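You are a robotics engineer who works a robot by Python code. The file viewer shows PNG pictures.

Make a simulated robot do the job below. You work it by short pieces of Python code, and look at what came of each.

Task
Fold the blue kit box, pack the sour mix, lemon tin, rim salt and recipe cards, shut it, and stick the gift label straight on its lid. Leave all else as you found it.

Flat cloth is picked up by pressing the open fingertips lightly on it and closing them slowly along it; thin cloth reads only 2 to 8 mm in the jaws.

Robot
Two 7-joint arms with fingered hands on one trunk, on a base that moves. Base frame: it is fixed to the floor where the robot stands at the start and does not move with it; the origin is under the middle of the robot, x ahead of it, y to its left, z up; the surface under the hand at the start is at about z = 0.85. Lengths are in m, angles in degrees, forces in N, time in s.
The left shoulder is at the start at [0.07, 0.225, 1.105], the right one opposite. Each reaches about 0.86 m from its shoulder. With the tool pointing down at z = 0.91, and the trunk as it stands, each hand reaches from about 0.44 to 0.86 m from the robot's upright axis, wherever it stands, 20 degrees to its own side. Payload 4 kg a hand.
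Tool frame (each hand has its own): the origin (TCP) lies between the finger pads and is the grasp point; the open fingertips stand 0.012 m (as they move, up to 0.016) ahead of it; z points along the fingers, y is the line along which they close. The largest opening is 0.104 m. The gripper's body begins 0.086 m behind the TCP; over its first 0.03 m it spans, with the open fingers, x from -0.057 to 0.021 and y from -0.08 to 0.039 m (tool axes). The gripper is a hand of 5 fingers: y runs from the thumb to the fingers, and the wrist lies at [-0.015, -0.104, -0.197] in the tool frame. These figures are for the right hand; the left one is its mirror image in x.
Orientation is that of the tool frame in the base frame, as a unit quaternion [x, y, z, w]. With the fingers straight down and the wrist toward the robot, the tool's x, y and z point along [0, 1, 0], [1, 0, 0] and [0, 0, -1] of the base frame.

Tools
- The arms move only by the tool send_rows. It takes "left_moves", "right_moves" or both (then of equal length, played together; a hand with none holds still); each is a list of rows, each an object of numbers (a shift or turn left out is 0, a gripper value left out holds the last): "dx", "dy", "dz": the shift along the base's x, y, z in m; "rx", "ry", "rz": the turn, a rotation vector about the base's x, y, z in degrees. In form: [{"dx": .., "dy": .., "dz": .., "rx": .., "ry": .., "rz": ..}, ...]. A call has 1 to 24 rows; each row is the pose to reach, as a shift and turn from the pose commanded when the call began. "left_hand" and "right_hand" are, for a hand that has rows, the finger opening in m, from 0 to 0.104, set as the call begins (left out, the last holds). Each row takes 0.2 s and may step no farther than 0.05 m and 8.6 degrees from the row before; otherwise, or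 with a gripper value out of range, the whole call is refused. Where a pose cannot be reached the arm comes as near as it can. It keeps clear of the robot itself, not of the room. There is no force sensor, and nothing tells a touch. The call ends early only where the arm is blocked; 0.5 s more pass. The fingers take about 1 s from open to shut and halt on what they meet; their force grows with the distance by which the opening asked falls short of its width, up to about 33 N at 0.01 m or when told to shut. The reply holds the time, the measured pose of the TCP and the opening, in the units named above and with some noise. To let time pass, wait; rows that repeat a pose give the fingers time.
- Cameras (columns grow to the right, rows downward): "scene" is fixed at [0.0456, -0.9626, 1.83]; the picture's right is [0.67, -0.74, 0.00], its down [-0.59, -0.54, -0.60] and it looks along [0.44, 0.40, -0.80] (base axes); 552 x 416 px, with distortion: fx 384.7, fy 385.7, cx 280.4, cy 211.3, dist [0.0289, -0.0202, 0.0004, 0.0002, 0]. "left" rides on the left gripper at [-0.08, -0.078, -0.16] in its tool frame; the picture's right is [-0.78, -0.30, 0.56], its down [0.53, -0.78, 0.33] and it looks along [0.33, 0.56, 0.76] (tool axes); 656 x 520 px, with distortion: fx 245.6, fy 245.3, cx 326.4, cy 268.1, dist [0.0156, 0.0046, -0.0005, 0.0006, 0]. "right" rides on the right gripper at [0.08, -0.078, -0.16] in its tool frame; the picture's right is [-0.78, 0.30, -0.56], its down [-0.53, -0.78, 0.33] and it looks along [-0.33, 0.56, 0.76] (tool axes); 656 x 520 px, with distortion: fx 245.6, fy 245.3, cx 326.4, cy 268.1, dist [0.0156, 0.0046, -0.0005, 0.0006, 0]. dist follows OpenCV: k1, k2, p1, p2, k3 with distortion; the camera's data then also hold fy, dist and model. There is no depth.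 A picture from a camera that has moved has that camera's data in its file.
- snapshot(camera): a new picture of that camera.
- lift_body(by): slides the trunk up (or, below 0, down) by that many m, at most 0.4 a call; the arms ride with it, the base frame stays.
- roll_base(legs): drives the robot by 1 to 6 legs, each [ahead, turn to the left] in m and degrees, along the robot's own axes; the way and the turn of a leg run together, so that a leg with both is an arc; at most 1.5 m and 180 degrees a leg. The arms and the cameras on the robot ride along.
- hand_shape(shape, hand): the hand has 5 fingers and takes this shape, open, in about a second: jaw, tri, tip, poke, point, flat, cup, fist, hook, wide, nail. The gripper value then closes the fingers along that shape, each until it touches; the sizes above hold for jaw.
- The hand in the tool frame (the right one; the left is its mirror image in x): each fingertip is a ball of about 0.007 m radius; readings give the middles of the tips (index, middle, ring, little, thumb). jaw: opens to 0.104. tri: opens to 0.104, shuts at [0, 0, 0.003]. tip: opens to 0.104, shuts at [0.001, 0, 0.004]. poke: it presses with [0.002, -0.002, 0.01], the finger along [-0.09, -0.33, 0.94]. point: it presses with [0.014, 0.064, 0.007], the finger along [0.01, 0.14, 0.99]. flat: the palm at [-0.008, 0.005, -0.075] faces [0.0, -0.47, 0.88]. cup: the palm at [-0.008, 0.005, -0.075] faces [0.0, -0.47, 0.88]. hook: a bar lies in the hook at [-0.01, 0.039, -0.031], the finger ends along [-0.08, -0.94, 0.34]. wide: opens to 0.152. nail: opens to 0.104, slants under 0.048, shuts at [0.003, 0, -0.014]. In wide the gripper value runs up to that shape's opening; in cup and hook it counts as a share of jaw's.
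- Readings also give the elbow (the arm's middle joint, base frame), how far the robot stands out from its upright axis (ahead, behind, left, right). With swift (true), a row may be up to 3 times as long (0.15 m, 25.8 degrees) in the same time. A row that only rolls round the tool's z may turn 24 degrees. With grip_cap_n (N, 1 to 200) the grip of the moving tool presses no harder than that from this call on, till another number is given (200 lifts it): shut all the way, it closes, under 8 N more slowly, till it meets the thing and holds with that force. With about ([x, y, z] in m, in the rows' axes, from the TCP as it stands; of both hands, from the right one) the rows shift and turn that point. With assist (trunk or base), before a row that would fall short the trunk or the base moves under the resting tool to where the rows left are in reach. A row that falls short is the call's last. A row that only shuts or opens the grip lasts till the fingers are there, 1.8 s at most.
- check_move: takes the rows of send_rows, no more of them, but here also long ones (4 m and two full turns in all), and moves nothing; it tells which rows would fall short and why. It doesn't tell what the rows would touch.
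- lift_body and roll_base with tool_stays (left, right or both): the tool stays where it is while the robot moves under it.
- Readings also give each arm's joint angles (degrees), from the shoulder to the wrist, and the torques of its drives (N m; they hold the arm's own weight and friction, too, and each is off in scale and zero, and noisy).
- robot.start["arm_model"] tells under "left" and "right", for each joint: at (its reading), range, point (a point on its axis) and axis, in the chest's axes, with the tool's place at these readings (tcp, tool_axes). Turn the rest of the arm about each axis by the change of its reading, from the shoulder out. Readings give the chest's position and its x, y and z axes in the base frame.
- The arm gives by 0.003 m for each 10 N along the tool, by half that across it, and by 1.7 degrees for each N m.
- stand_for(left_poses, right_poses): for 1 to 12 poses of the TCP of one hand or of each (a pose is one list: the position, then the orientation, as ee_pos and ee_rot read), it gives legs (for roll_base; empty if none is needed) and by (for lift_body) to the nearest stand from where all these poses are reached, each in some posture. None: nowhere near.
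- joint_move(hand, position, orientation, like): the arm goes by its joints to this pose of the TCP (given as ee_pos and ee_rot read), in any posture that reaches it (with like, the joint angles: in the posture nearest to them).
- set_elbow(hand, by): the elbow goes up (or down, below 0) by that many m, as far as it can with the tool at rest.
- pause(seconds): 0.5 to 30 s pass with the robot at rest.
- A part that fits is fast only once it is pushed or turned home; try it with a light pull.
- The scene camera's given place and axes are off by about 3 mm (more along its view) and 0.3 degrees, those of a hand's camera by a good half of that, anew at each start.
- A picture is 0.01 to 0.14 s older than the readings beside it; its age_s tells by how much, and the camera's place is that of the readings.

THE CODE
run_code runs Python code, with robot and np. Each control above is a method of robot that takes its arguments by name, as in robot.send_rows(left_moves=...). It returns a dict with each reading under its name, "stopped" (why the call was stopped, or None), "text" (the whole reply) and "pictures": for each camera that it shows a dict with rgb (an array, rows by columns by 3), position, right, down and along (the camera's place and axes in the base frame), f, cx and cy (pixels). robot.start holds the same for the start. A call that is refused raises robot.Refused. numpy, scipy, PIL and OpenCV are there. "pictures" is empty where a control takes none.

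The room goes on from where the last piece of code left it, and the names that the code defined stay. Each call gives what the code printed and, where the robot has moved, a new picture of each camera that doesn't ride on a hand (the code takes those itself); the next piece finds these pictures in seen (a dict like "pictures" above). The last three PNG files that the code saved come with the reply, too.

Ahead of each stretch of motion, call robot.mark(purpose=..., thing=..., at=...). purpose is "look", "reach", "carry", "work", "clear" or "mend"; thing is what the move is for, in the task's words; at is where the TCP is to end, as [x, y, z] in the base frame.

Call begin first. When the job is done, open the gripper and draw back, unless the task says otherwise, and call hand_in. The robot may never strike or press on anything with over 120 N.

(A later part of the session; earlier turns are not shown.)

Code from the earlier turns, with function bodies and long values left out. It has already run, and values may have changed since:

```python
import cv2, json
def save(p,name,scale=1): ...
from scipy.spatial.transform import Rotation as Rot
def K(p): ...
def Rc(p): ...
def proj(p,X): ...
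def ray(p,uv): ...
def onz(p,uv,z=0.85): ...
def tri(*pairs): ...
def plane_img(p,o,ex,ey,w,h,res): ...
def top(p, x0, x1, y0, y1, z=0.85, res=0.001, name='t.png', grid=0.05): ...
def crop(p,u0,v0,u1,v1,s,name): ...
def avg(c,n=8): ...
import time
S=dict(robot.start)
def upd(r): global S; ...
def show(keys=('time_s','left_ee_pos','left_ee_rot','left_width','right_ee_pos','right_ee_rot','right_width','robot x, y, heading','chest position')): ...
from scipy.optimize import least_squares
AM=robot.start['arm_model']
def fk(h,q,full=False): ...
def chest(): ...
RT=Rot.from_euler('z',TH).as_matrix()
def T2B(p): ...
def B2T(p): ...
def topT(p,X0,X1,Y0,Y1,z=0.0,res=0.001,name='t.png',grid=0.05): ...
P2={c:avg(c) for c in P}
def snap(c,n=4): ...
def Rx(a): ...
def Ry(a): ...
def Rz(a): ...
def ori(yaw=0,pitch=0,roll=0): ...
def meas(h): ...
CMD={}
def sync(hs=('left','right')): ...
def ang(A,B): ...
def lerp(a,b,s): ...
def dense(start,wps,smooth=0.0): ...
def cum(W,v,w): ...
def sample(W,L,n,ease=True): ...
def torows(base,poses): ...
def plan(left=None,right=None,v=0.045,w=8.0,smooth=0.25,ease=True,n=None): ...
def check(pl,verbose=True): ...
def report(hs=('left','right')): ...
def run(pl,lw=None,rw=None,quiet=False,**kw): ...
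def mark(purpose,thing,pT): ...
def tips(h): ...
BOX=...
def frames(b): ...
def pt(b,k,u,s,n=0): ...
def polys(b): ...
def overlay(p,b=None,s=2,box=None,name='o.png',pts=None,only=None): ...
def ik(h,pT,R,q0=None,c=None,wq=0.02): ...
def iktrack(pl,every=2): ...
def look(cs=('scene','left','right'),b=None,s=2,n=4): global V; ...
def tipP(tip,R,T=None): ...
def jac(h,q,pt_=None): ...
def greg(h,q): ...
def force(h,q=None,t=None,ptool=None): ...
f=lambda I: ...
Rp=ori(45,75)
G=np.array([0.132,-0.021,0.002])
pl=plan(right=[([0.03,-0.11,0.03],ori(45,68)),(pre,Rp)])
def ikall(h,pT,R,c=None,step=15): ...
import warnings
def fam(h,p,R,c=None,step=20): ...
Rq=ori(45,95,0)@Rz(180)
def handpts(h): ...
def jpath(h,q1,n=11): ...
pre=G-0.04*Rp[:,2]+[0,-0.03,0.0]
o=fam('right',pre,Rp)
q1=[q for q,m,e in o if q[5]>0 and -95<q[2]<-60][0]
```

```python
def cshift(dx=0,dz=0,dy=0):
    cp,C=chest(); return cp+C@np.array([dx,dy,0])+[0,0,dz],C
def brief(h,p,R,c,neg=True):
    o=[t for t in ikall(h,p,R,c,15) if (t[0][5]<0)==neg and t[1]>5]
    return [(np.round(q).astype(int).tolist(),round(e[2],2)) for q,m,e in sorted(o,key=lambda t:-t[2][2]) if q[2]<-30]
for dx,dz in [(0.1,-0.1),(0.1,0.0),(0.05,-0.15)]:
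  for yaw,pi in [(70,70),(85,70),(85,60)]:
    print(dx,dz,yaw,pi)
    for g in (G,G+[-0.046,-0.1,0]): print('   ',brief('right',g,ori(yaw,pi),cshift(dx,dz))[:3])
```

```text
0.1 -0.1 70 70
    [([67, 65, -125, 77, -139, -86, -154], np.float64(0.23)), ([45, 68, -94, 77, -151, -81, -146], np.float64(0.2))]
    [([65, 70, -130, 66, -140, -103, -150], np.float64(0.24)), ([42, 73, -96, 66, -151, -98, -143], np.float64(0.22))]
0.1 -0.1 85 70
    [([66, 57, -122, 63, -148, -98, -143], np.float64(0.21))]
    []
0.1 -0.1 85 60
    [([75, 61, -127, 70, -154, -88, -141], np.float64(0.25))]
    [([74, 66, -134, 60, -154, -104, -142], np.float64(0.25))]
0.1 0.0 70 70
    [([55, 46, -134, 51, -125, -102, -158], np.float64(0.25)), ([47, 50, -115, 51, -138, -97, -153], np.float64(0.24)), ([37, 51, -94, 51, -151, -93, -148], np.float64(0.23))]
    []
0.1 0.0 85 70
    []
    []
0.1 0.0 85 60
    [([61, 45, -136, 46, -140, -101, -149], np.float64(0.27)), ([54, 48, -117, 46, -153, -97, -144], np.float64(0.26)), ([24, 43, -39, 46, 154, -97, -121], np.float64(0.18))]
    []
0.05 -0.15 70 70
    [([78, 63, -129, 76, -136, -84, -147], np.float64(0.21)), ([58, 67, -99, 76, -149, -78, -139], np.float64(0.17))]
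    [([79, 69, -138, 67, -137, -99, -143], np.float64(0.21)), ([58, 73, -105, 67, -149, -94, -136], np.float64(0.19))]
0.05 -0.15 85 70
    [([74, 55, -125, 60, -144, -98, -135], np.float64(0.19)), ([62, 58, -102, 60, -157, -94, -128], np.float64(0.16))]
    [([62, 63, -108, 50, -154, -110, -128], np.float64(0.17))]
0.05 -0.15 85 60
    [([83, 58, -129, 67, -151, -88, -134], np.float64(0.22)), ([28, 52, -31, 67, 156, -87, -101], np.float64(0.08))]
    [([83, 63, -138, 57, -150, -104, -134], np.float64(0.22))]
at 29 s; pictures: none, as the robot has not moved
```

```python
pre=G-0.05*Rp[:,2]+[0,-0.075,0.0]
mark('reach','blue kit box side panel',pre)
pl=plan(right=[([-0.02,-0.13,0.09],ori(38,38))]); check(pl); run(pl,rw=0.05)
o=ikall('right',pre,Rp); q1=[q for q,m,e in o if q[5]>0 and -100<q[2]<-70][0]; print(q1); jpath('right',q1)
```

```text
right hand would fall short: row 4, 5 (row 4: joint 1, 7 at its end (1 is at the shoulder); short by 0.025 m and 0.0 degrees; another posture of the arm reaches the last pose; with assist the robot looks for a place from which the rows are in reach)
right fingertips at the last pose, as now bent (base frame): [[0.364, -1.198, 0.975], [0.374, -1.211, 0.973], [0.382, -1.226, 0.977], [0.378, -1.247, 0.99], [0.288, -1.252, 0.902]]
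right T [-0.0265 -0.0934  0.0846] err mm [-6.5 36.6 -5.4] ang 0.4 w 0.0491 q [-63.1, 131.7, -27.3, 114.5, -89.2, -81.8, 172.9] tq [9.17, 5.19, 0.17, 0.41, -0.08, -1.11, -0.03]
[ 36.04030428  50.03564397 -95.93452347  37.6187291   54.32132932
  95.53428419  31.32072886]
0.0 tcp [-0.028 -0.092  0.084] max X,Y [ 0.014 -0.071] minz 0.061 thumb [-0.047 -0.107  0.061]
0.1 tcp [-0.01  -0.252  0.048] max X,Y [ 0.027 -0.199] minz 0.033 thumb [-0.034 -0.269  0.033]
0.2 tcp [-0.055 -0.389  0.022] max X,Y [-0.017 -0.27 ] minz 0.017 thumb [-0.085 -0.4    0.017]
0.3 tcp [-0.135 -0.464 -0.015] max X,Y [-0.09  -0.314] minz -0.025 thumb [-0.168 -0.468 -0.013]
0.4 tcp [-0.207 -0.47  -0.067] max X,Y [-0.148 -0.325] minz -0.083 thumb [-0.239 -0.469 -0.059]
0.5 tcp [-0.239 -0.421 -0.121] max X,Y [-0.175 -0.314] minz -0.138 thumb [-0.27  -0.421 -0.109]
0.6 tcp [-0.219 -0.345 -0.158] max X,Y [-0.158 -0.295] minz -0.174 thumb [-0.251 -0.35  -0.149]
0.7 tcp [-0.157 -0.267 -0.165] max X,Y [-0.101 -0.252] minz -0.177 thumb [-0.189 -0.276 -0.165]
0.8 tcp [-0.07  -0.203 -0.137] max X,Y [-0.022 -0.187] minz -0.150 thumb [-0.099 -0.213 -0.15 ]
0.9 tcp [ 0.021 -0.158 -0.075] max X,Y [ 0.065 -0.143] minz -0.101 thumb [ 0.002 -0.165 -0.101]
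1.0 tcp [ 0.098 -0.13   0.015] max X,Y [ 0.126 -0.118] minz -0.035 thumb [ 0.094 -0.135 -0.018]
at 34 s; pictures: scene
```

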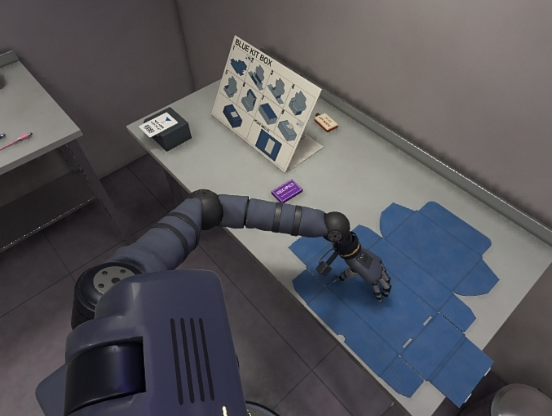

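```python
sync(['right'])
def jm(h,p,R,like=None):
    kw=dict(hand=h,position=[float(x) for x in T2B(p)],orientation=[float(x) for x in Rot.from_matrix(RT@R).as_quat()])
    if like is not None: kw['like']=[float(x) for x in like]
    r=upd(robot.joint_move(**kw)); CMD[h]=(np.asarray(p,float),R); report([h]); return r
_run=run
def go(pl,force_=False,**kw):
    r=check(pl,False)
    if 'every row is in reach' not in r['text'] and not force_:
        print(r['text']); raise RuntimeError('not sent')
    return _run(pl,**kw)
print(B2T(onz(P2['right'],(272,372),0)))
mark('mend','blue kit box side panel',pre)
try:
    jm('right',pre,Rp,q1)
except robot.Refused as e: print(e)
```

```text
[ 0.1750646  -0.64578021 -0.85      ]
it found no way there; nothing moved
at 34 s; pictures: scene
```

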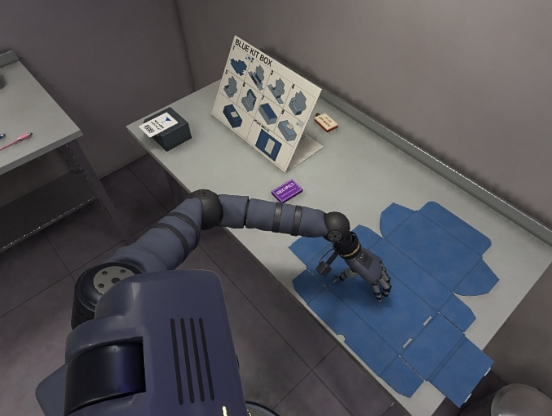

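```python
def jmet(h,q1,q0=None,n=13):
    q0=np.array(S[h+'_joint angles'] if q0 is None else q0); cp,C=chest(); Ps=[];Xs=[]
    for s in np.linspace(0,1,n):
        p,R=fk(h,q0+(np.array(q1)-q0)*s); Ps.append(B2T(cp+C@p)); Xs.append(B2T(cp+(p+handpts(h)@R.T)@C.T))
    Ps=np.array(Ps);Xs=np.vstack(Xs); d=Ps[-1]-Ps[0]; t=np.clip((Ps-Ps[0])@d/(d@d+1e-9),0,1)
    dev=np.linalg.norm(Ps-Ps[0]-t[:,None]*d,axis=1).max(); sink=min(Ps[0,2],Ps[-1,2])-Ps[:,2].min()
    clr=np.linalg.norm(np.maximum(np.c_[-Xs[:,0],-Xs[:,1],Xs[:,2]],0),axis=1).min()
    return dev,sink,clr
res=[]
for nm,(p,R) in dict(pre=(pre,Rp),a=([0.03,-0.15,0.03],ori(45,60)),b=([0.0,-0.13,0.05],ori(45,45)),c=([0.05,-0.15,-0.03],Rp)).items():
    for q,m,e in ikall('right',p,R):
        if m>8: res.append((nm,np.round(q).astype(int).tolist(),np.round(jmet('right',q),3).tolist(),round(e[2],2)))
for r in sorted(res,key=lambda r:max(r[2][0]/0.2,r[2][1]/0.05))[:25]: print(r)
```

```text
('b', [-17, 27, 35, 92, -68, 74, 95], [0.097, 0.023, 0.122], np.float64(0.12))
('b', [-10, 19, 43, 92, -79, 84, 98], [0.112, 0.0, 0.121], np.float64(0.09))
('b', [-7, 86, -45, 92, -145, -53, -153], [0.116, 0.0, 0.124], np.float64(0.36))
('b', [-2, 11, 51, 92, -89, 95, 100], [0.142, 0.0, 0.12], np.float64(0.08))
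('a', [-4, 24, 35, 69, -60, 85, 80], [0.157, 0.02, 0.124], np.float64(0.1))
('a', [5, 70, -52, 69, -151, -71, -148], [0.168, 0.0, 0.124], np.float64(0.27))
('a', [1, 18, 46, 69, -72, 93, 84], [0.178, 0.004, 0.124], np.float64(0.09))
('a', [-9, 32, 25, 69, -47, 78, 75], [0.152, 0.046, 0.124], np.float64(0.12))
('b', [7, 6, 61, 92, -99, 106, 99], [0.187, 0.0, 0.12], np.float64(0.08))
('b', [-23, 36, 27, 92, -56, 64, 89], [0.097, 0.048, 0.123], np.float64(0.15))
('a', [30, 73, -88, 69, -137, -77, -155], [0.204, 0.0, 0.124], np.float64(0.3))
('a', [8, 13, 56, 69, -84, 102, 86], [0.215, 0.0, 0.124], np.float64(0.09))
('pre', [22, 48, -57, 38, -154, -89, -141], [0.24, 0.0, 0.124], np.float64(0.19))
('a', [55, 71, -125, 69, -124, -83, -161], [0.242, 0.0, 0.124], np.float64(0.32))
('pre', [29, 50, -76, 38, -140, -92, -145], [0.256, 0.0, 0.124], np.float64(0.2))
('pre', [36, 50, -96, 38, -126, -96, -149], [0.276, 0.0, 0.124], np.float64(0.22))
('b', [-29, 45, 20, 92, -41, 55, 81], [0.109, 0.069, 0.124], np.float64(0.19))
('a', [-13, 39, 14, 69, -33, 72, 68], [0.163, 0.071, 0.124], np.float64(0.15))
('c', [24, 38, -64, 12, -149, -106, -139], [0.287, 0.0, 0.124], np.float64(0.16))
('pre', [14, 27, 20, 38, -45, 93, 62], [0.292, 0.054, 0.124], np.float64(0.12))
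('pre', [43, 49, -115, 38, -112, -100, -151], [0.298, 0.005, 0.124], np.float64(0.23))
('pre', [16, 23, 34, 38, -59, 97, 65], [0.302, 0.038, 0.124], np.float64(0.12))
('pre', [12, 31, 7, 38, -31, 90, 58], [0.294, 0.076, 0.124], np.float64(0.13))
('pre', [49, 46, -134, 38, -98, -105, -152], [0.321, 0.015, 0.124], np.float64(0.23))
('pre', [19, 19, 47, 38, -73, 101, 67], [0.33, 0.026, 0.124], np.float64(0.12))
at 34 s; pictures: none, as the robot has not moved
```

```python
mark('mend','blue kit box side panel',[0.03,-0.15,0.03])
jm('right',[0.03,-0.15,0.03],ori(45,60),[-4,24,35,69,-60,85,80])
pre=G-0.03*Rp[:,2]+[0,-0.015,-0.004]
pl=plan(right=[(pre,Rp),(G,Rp)],v=0.03); check(pl); print(S['right_fingertips'])
look(('right',),BOX)
```

```text
right T [ 0.0299 -0.1507  0.0309] err mm [-0.1 -0.7  0.9] ang 0.1 w 0.0497 q [-6.0, 26.4, 32.2, 69.2, -55.7, 83.0, 78.6] tq [4.07, 9.32, 3.28, 6.1, 1.1, 0.1, -0.03]
every row is in reach
right fingertips at the last pose, as now bent (base frame): [[0.496, -1.124, 0.882], [0.507, -1.137, 0.882], [0.514, -1.152, 0.884], [0.515, -1.171, 0.888], [0.486, -1.14, 0.819]]
[[0.0056, 0.0317, 0.0038], [-0.011, 0.0316, 0.0044], [-0.0268, 0.0331, 0.0], [-0.0432, 0.0339, -0.0124], [0.0002, -0.0332, 0.0027]]
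at 39 s; pictures: scene, right.png
```

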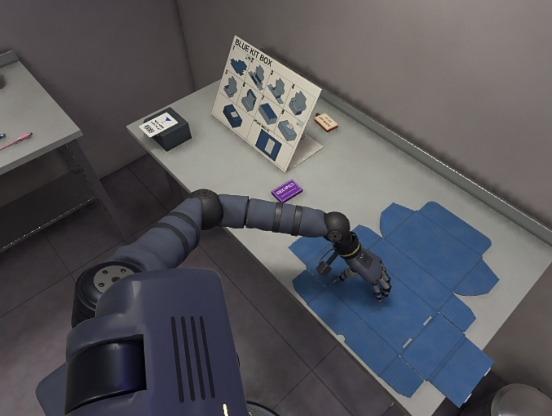

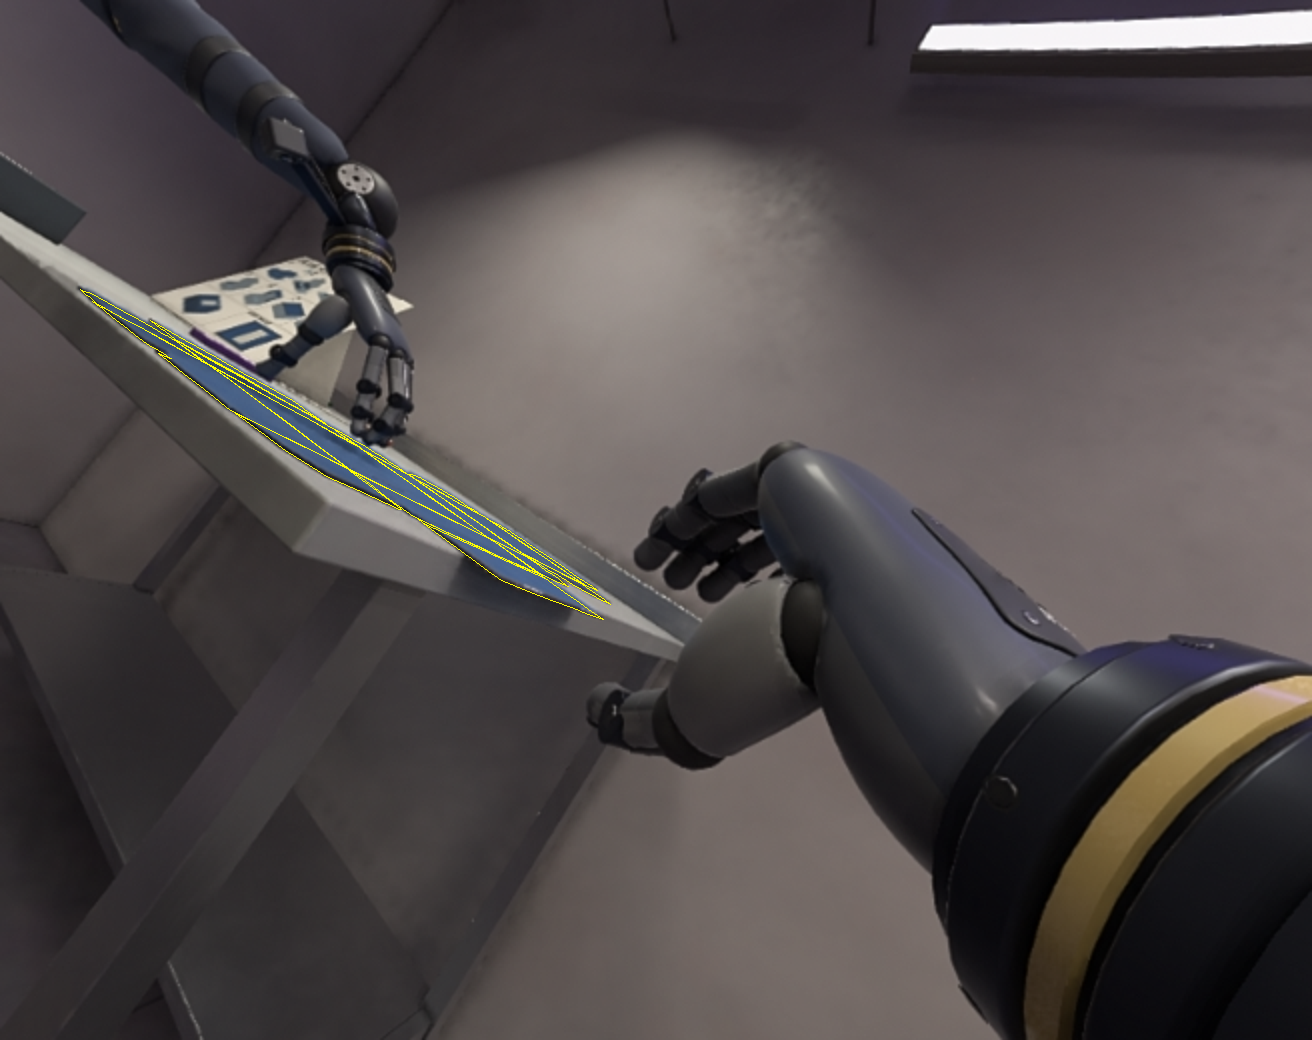

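```python
mark('reach','blue kit box side panel',G)
go(pl)
mark('work','blue kit box side panel',G)
go({'right':[(G,Rp)]},rw=0.0,grip_cap_n=12)
print(S['right_fingertips'],force('right'))
look(('scene','right'),None)
```

```text
right T [ 0.1324 -0.0209  0.0026] err mm [0.4 0.1 0.6] ang 0.2 w 0.0497 q [12.4, 13.0, 23.4, 49.7, -55.6, 83.6, 61.6] tq [8.7, 5.0, 0.95, 6.3, 0.92, 0.37, -0.03]
right T [ 0.1322 -0.0213  0.0031] err mm [ 0.2 -0.3  1.1] ang 0.2 w 0.0 q [12.4, 13.1, 23.4, 49.8, -55.5, 83.6, 61.6] tq [8.78, 5.14, 0.67, 5.5, 0.72, 0.47, -0.07]
[[0.0055, 0.006, 0.0041], [-0.0112, 0.0066, 0.0043], [-0.0277, 0.002, 0.0005], [-0.0426, 0.005, -0.0125], [-0.0003, -0.0093, 0.003]] [ 0.  -0.6  0.5]
at 43 s; pictures: scene, scene.png, right.png
```

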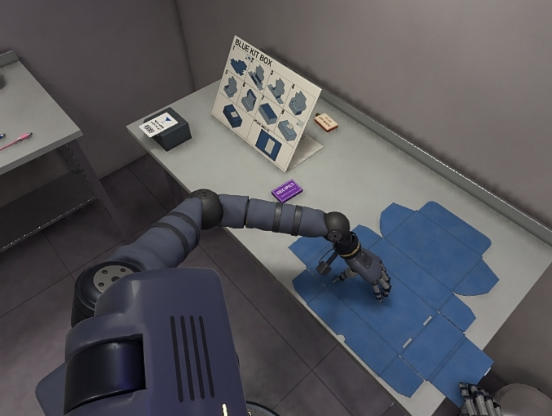

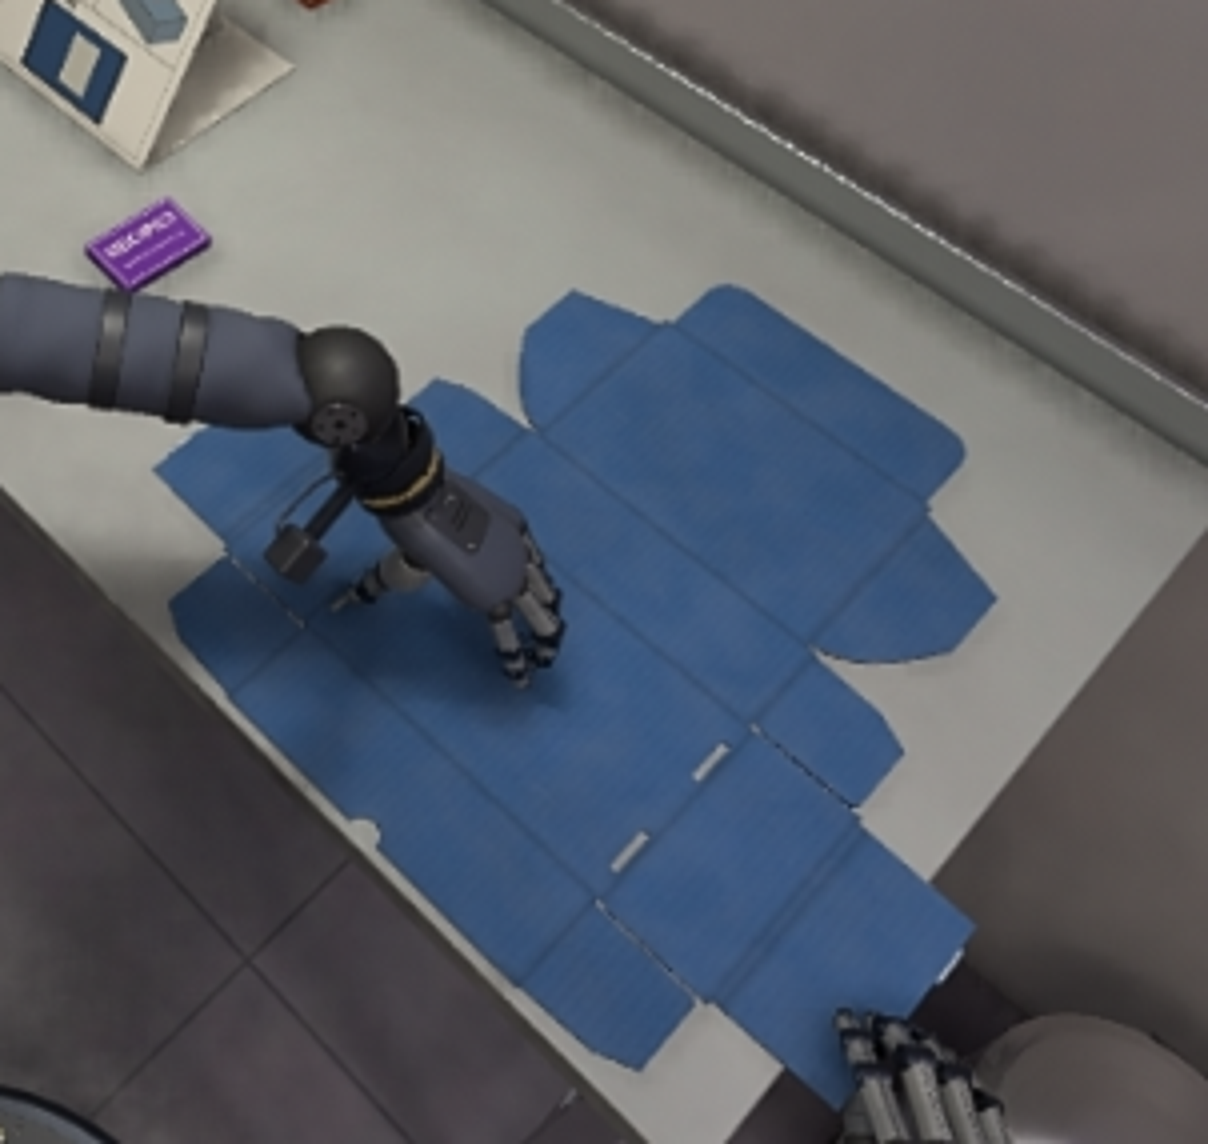

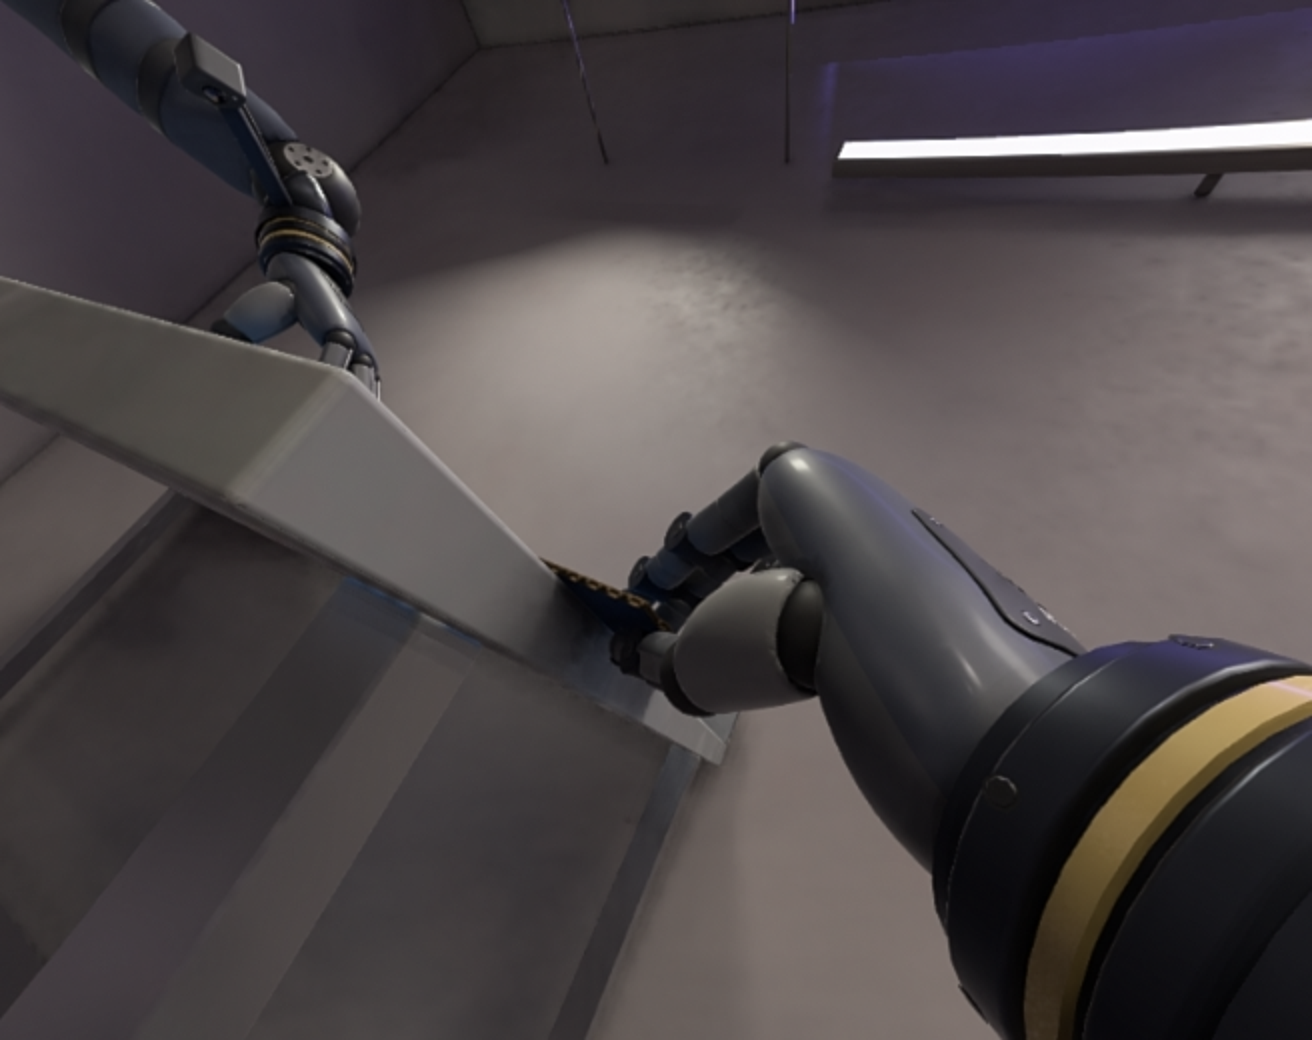

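```python
G2=G+[-0.046,-0.11,0.003]
mark('carry','blue kit box',G2)
go(plan(left=[([0.137,0.20,0.026],ori(-70))],right=[(G2,Rp)],v=0.02))
BOX['x']=0.1223;BOX['y']=0.1448
look(('scene','left'),BOX); print(force('right'))
```

```text
left T [0.1378 0.1988 0.027 ] err mm [ 0.8 -1.2  1. ] ang 0.2 w 0.1035 q [63.6, 15.6, -81.4, 74.9, 75.4, -48.7, -17.2] tq [17.21, -0.05, 6.04, 2.4, 0.34, 0.86, -0.01]
right T [ 0.0847 -0.1296  0.0042] err mm [-1.3  1.4 -0.8] ang 0.3 w 0.0 q [13.8, 24.7, 27.8, 35.9, -52.1, 96.8, 61.6] tq [7.97, 9.19, 1.35, 5.58, 0.81, 0.35, -0.03]
[-0.5 -0.2  0.1]
at 45 s; pictures: scene, scene.png, left.png
```

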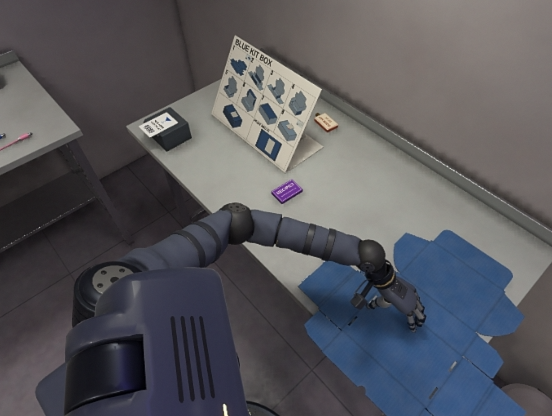

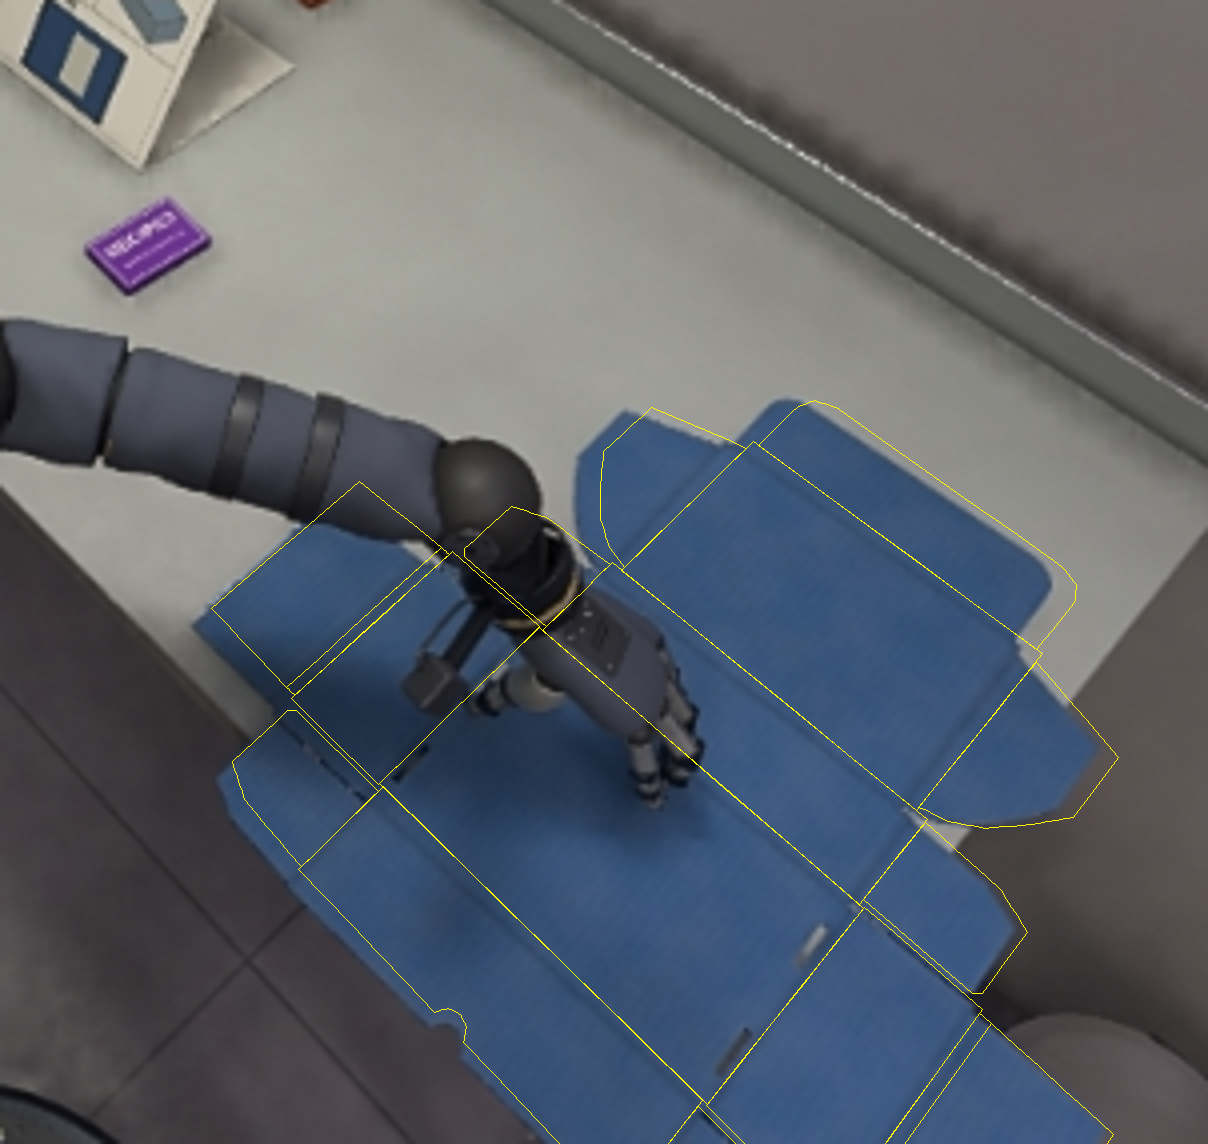

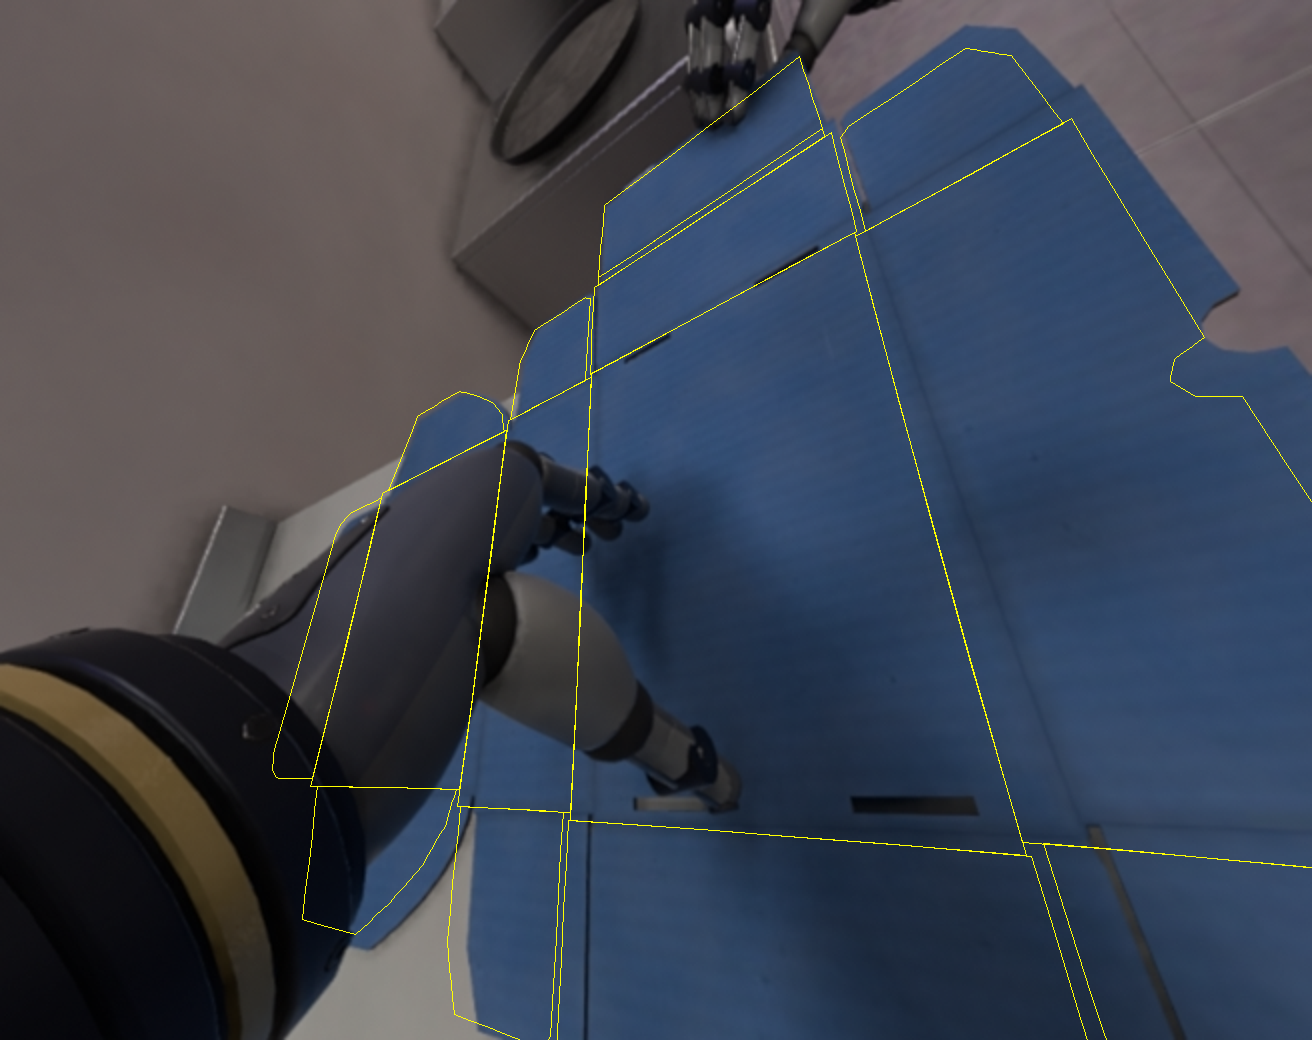

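```python
from scipy.optimize import minimize
def blue(p):
    I=np.asarray(p['rgb']).astype(np.float32)
    return np.clip(((I[...,2]+2)/(I[...,0]+2)-1.15)/0.45,0,1)*np.clip((I[...,2]-I[...,0]-5)/10,0,1)
def render(p,b,s=2):
    H,W=p['rgb'].shape[:2]; M=np.zeros((H*s,W*s),np.uint8)
    for k,Q in polys(b).items():
        Qd=np.vstack([a+np.linspace(0,1,4,endpoint=False)[:,None]*(c-a) for a,c in zip(Q,np.roll(Q,-1,0))])
        uv=proj(p,T2B(Qd)); uv=uv[uv[:,0]>-5000]
        if len(uv)>2: cv2.fillPoly(M,[np.round(((uv+0.5)*s-0.5)*16).astype(np.int32)],255,cv2.LINE_AA,4)
    return cv2.resize(M,(W,H),interpolation=cv2.INTER_AREA).astype(np.float32)/255
def fit(keys,cams=('scene',),b=None,wn=0.6):
    b=dict(BOX if b is None else b); sc=np.array([0.004 if k in 'xyz' else (1.5 if k in('yaw','rx','ry') else 5) for k in keys]); x0=np.array([b[k] for k in keys],float)
    Bm={c:blue(V[c]) for c in cams}
    def cost(x):
        bb=dict(b); bb.update(zip(keys,x0+x*sc)); t=0
        for c in cams:
            d=Bm[c]-render(V[c],bb); t+=(np.maximum(d,0)**2).sum()*(1 if c=='scene' else 0.3)+wn*(np.minimum(d,0)**2).sum()*(1 if c=='scene' else 0.3)
        return t
    n=len(keys); s=minimize(cost,np.zeros(n),method='Nelder-Mead',options=dict(initial_simplex=np.vstack([np.zeros(n),np.eye(n)]),xatol=0.02,fatol=0.3,maxfev=120*n))
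    b.update({k:round(float(v),4 if k in 'xyz' else 1) for k,v in zip(keys,x0+s.x*sc)}); print({k:b[k] for k in keys},round(s.fun)); return b
def fitpts(keys,obs,b=None):
    "obs: (cam, panel, u, s, pixel)"
    b=dict(BOX if b is None else b); x0=np.array([b[k] for k in keys],float); sc=np.array([0.001 if k in 'xyz' else 1 for k in keys])
    def f(x):
        bb=dict(b); bb.update(zip(keys,x0+x*sc)); return np.r_[np.concatenate([proj(V[c],T2B(pt(bb,k,u,s)))-uv for c,k,u,s,uv in obs]),x*0.01]
    s=least_squares(f,np.zeros(len(keys))); b.update({k:round(float(v),4 if k in 'xyz' else 1) for k,v in zip(keys,x0+s.x*sc)})
    print({k:b[k] for k in keys},np.round(s.fun[:-len(keys)],1)); return b
def L2(u,v): return (np.array([u,v])/2-0.5)
def S4(u,v): return (np.array([u,v])/4-0.5+[250,130])
t=time.time(); BOX=fit(['x','y','yaw']); print(time.time()-t)
def redraw(cs=('scene','left','right'),b=None):
    for c in cs:
        if c=='scene': overlay(V[c],b or BOX,4,(250,130,552,416),'scene.png')
        else: overlay(V[c],b or BOX,2,None,c+'.png')
redraw(('scene','left'))
```

```text
{'x': 0.112, 'y': 0.146, 'yaw': 2.2} 5973
0.7461872100830078
at 45 s; pictures: scene.png, left.png
```

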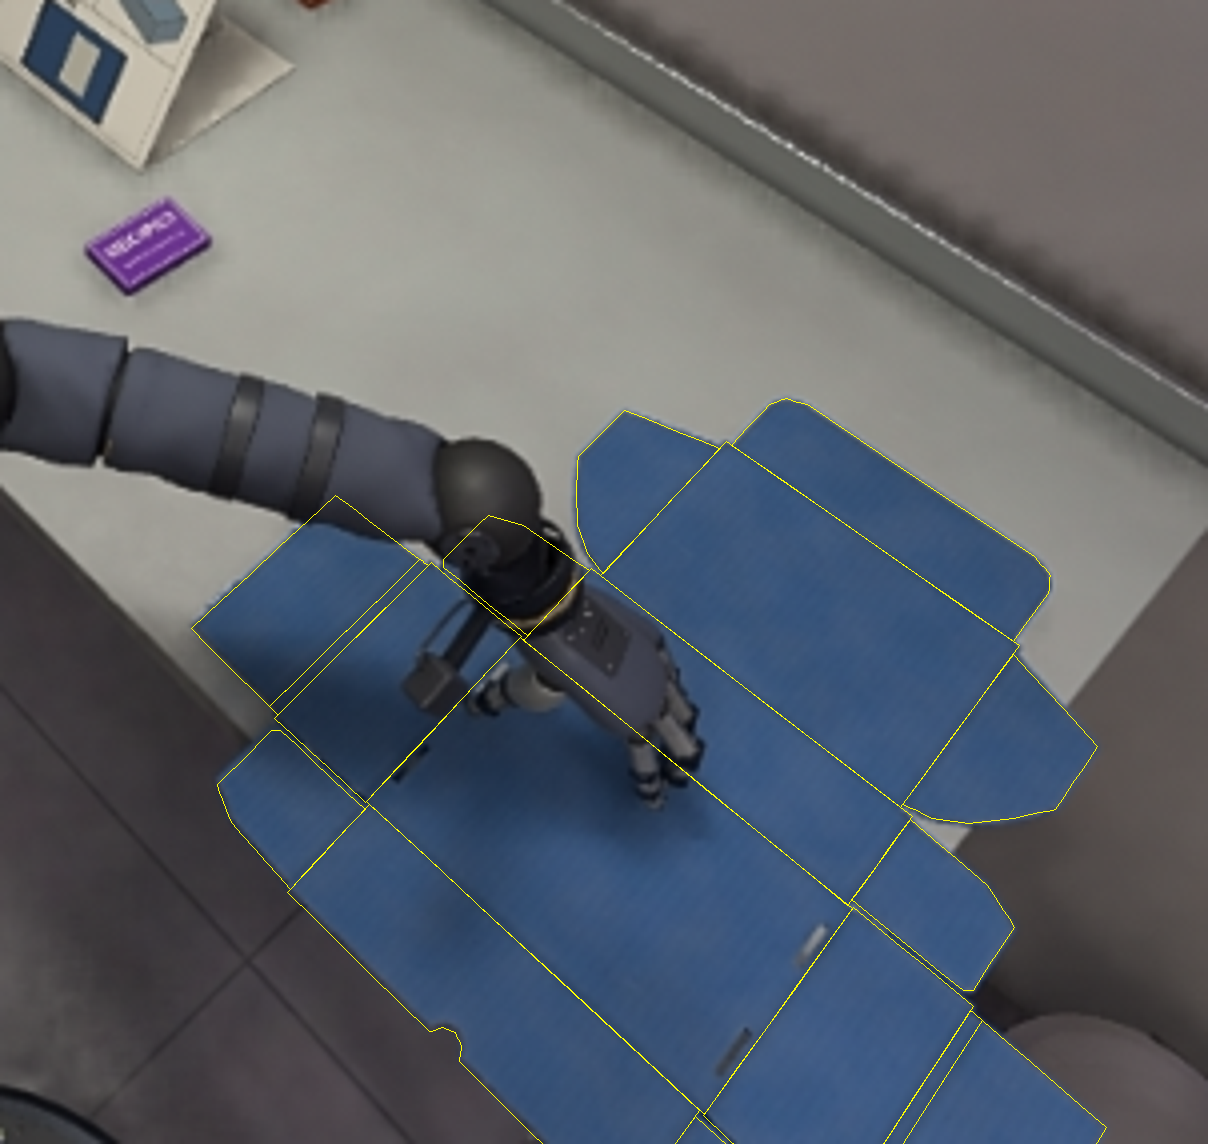

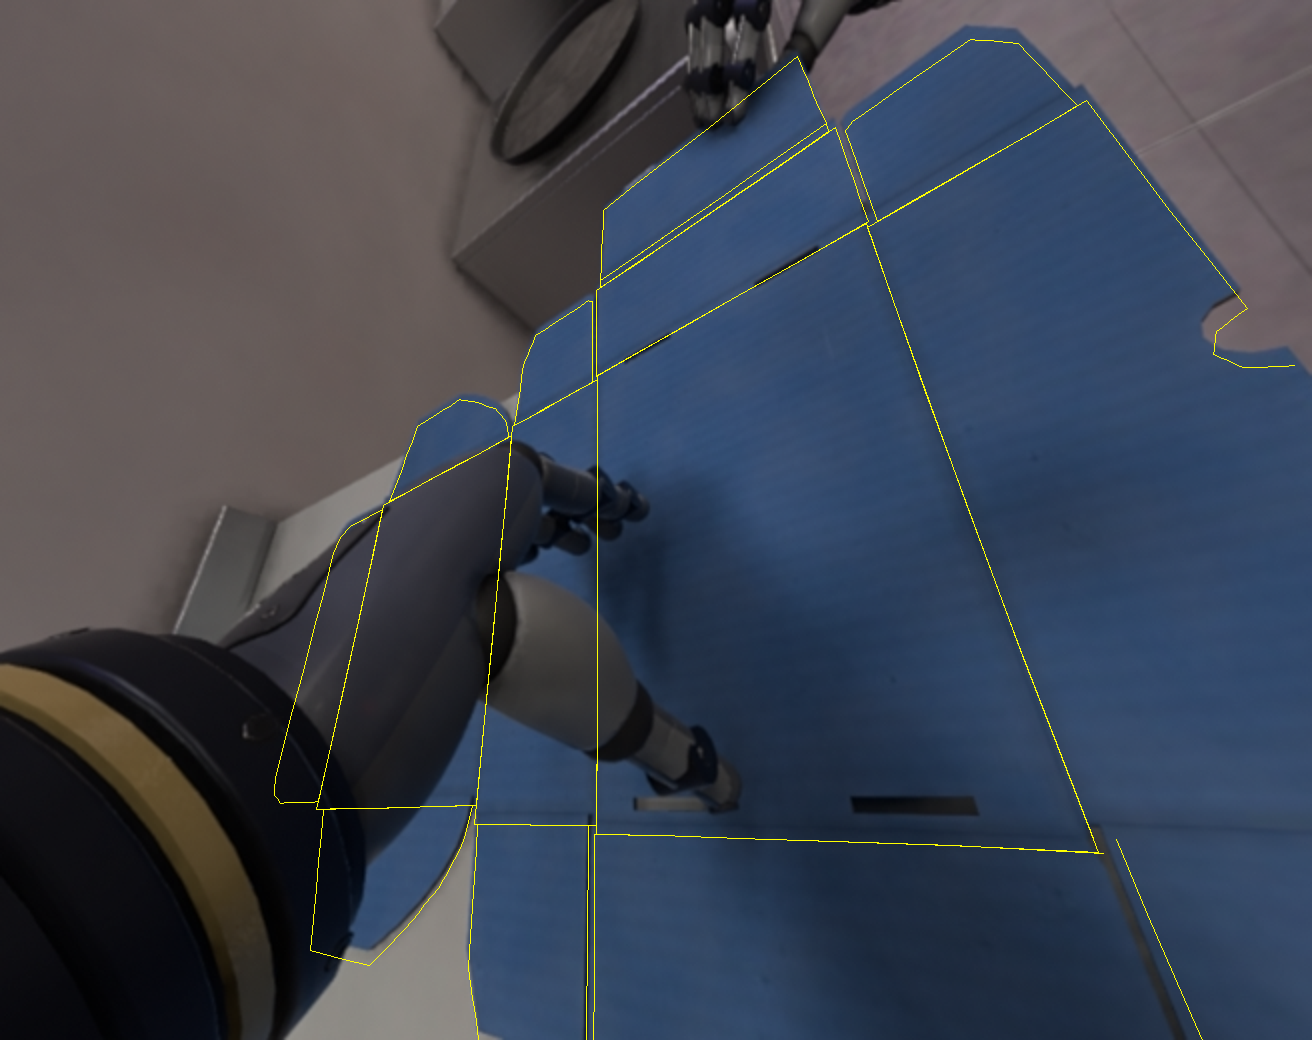

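```python
HIST=[]
overlay(V['scene'],None,12,(355,280,435,345),'c.png',tips('left'))
pL,RL=meas('left')
overlay(V['left'],None,6,(250,210,400,420),'c2.png',tips('left'))
overlay(V['left'],BOX,8,(320,0,440,100),'c3.png',tips('right'))
print(V['left']['position'],T2B(pL+RL@np.array([-0.08,-0.078,-0.16])))
```

```text
[ 0.4207 -0.8614  1.0362] [ 0.42085521 -0.86213973  1.03682163]
at 45 s; pictures: c.png, c2.png, c3.png
```

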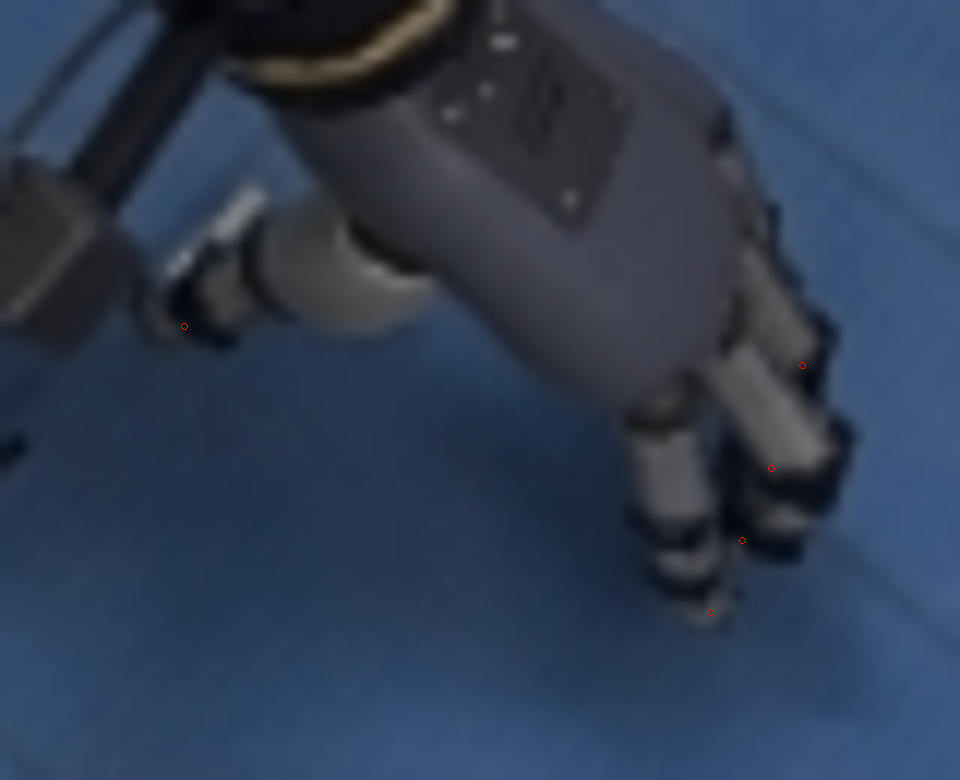

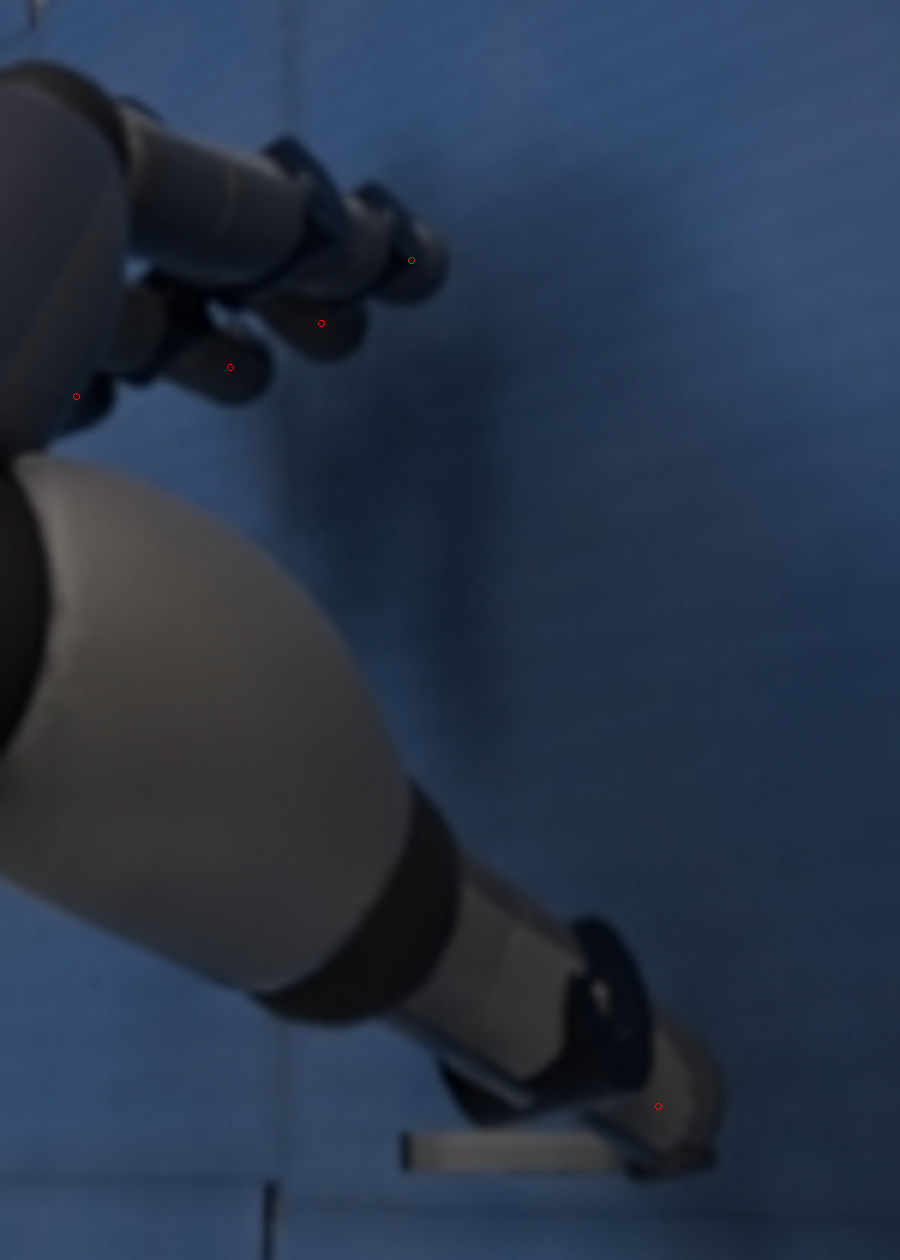

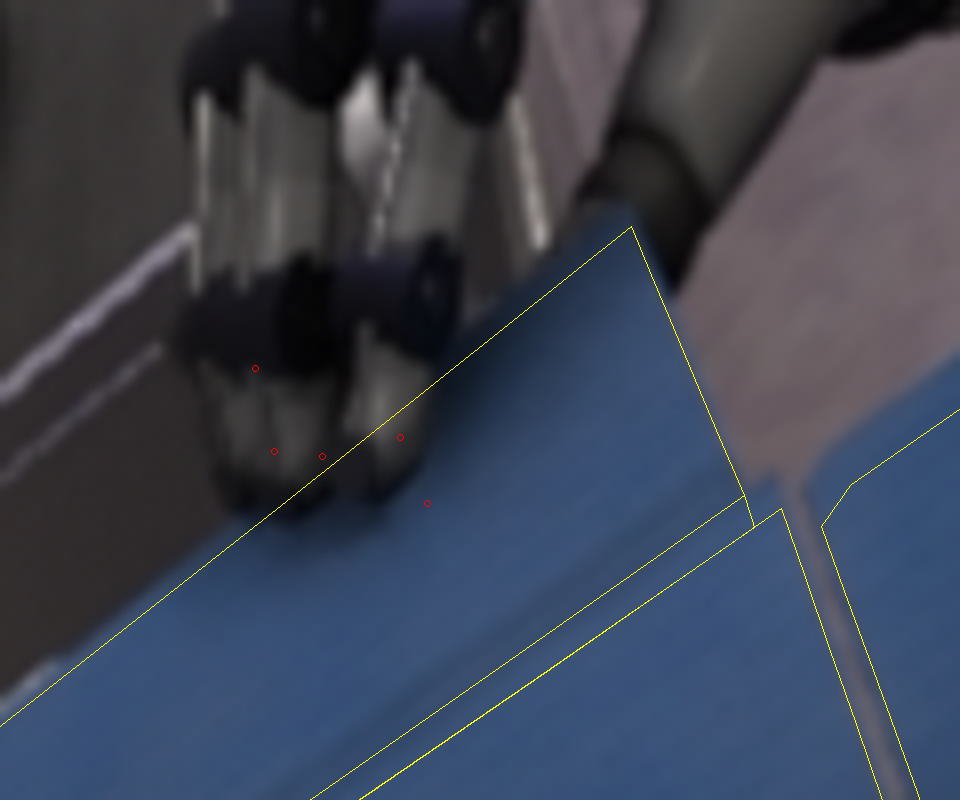

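```python
_look=look
def look(cs=('scene','left','right'),b=None,s=2,n=4):
    _look(cs,b,s,n); HIST.append((dict(V),dict(S),dict(BOX)))
mark('work','blue kit box',[0.13,0.195,0.01])
go(plan(left=[([0.13,0.195,0.0085],ori(-70))],right=[CMD['right']],n=3),rw=0.04,grip_cap_n=200)
Rr=ori(38,16)
mark('reach','blue kit box front wall',[-0.13,0.0,-0.03])
pl=plan(right=[(G2-0.04*Rp[:,2]+[-0.01,-0.02,0],Rp),([-0.06,-0.17,0.0],ori(45,55)),([-0.15,-0.03,-0.05],ori(40,25))])
check(pl); iktrack(pl,3)
```

```text
left T [0.1315 0.1951 0.0131] err mm [1.5 0.1 4.6] ang 1.3 w 0.1036 q [61.7, 15.6, -81.6, 75.1, 73.6, -46.4, -16.9] tq [12.46, -0.08, 2.39, 1.83, 0.24, 0.02, 0.01]
right T [ 0.0844 -0.1294  0.0047] err mm [-1.6  1.6 -0.3] ang 0.1 w 0.0406 q [13.8, 24.7, 27.8, 36.0, -52.1, 96.7, 61.7] tq [8.5, 9.28, 1.39, 5.3, 0.89, 0.47, -0.07]
every row is in reach
right fingertips at the last pose, as now bent (base frame): [[0.227, -1.098, 0.808], [0.237, -1.112, 0.808], [0.245, -1.125, 0.812], [0.25, -1.14, 0.823], [0.188, -1.132, 0.785]]
right 0 [ 13  26  29  35 -51  98  62] e 0.0 0.0 elbow [-0.26 -0.13  0.12] wrist [-0.07 -0.31 -0.04]
right 3 [-16  25  37  71 -55  87  75] e 0.0 0.0 elbow [-0.41 -0.13  0.12] wrist [-0.19 -0.33  0.02]
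right 6 [-38  13  34 106 -77  66  88] e 0.0 0.0 elbow [-0.53 -0.07  0.14] wrist [-0.26 -0.21  0.07]
right 8 [-44   9  29 116 -90  59  95] e 0.0 0.0 elbow [-0.56 -0.04  0.16] wrist [-0.28 -0.16  0.08]
at 47 s; pictures: scene
```

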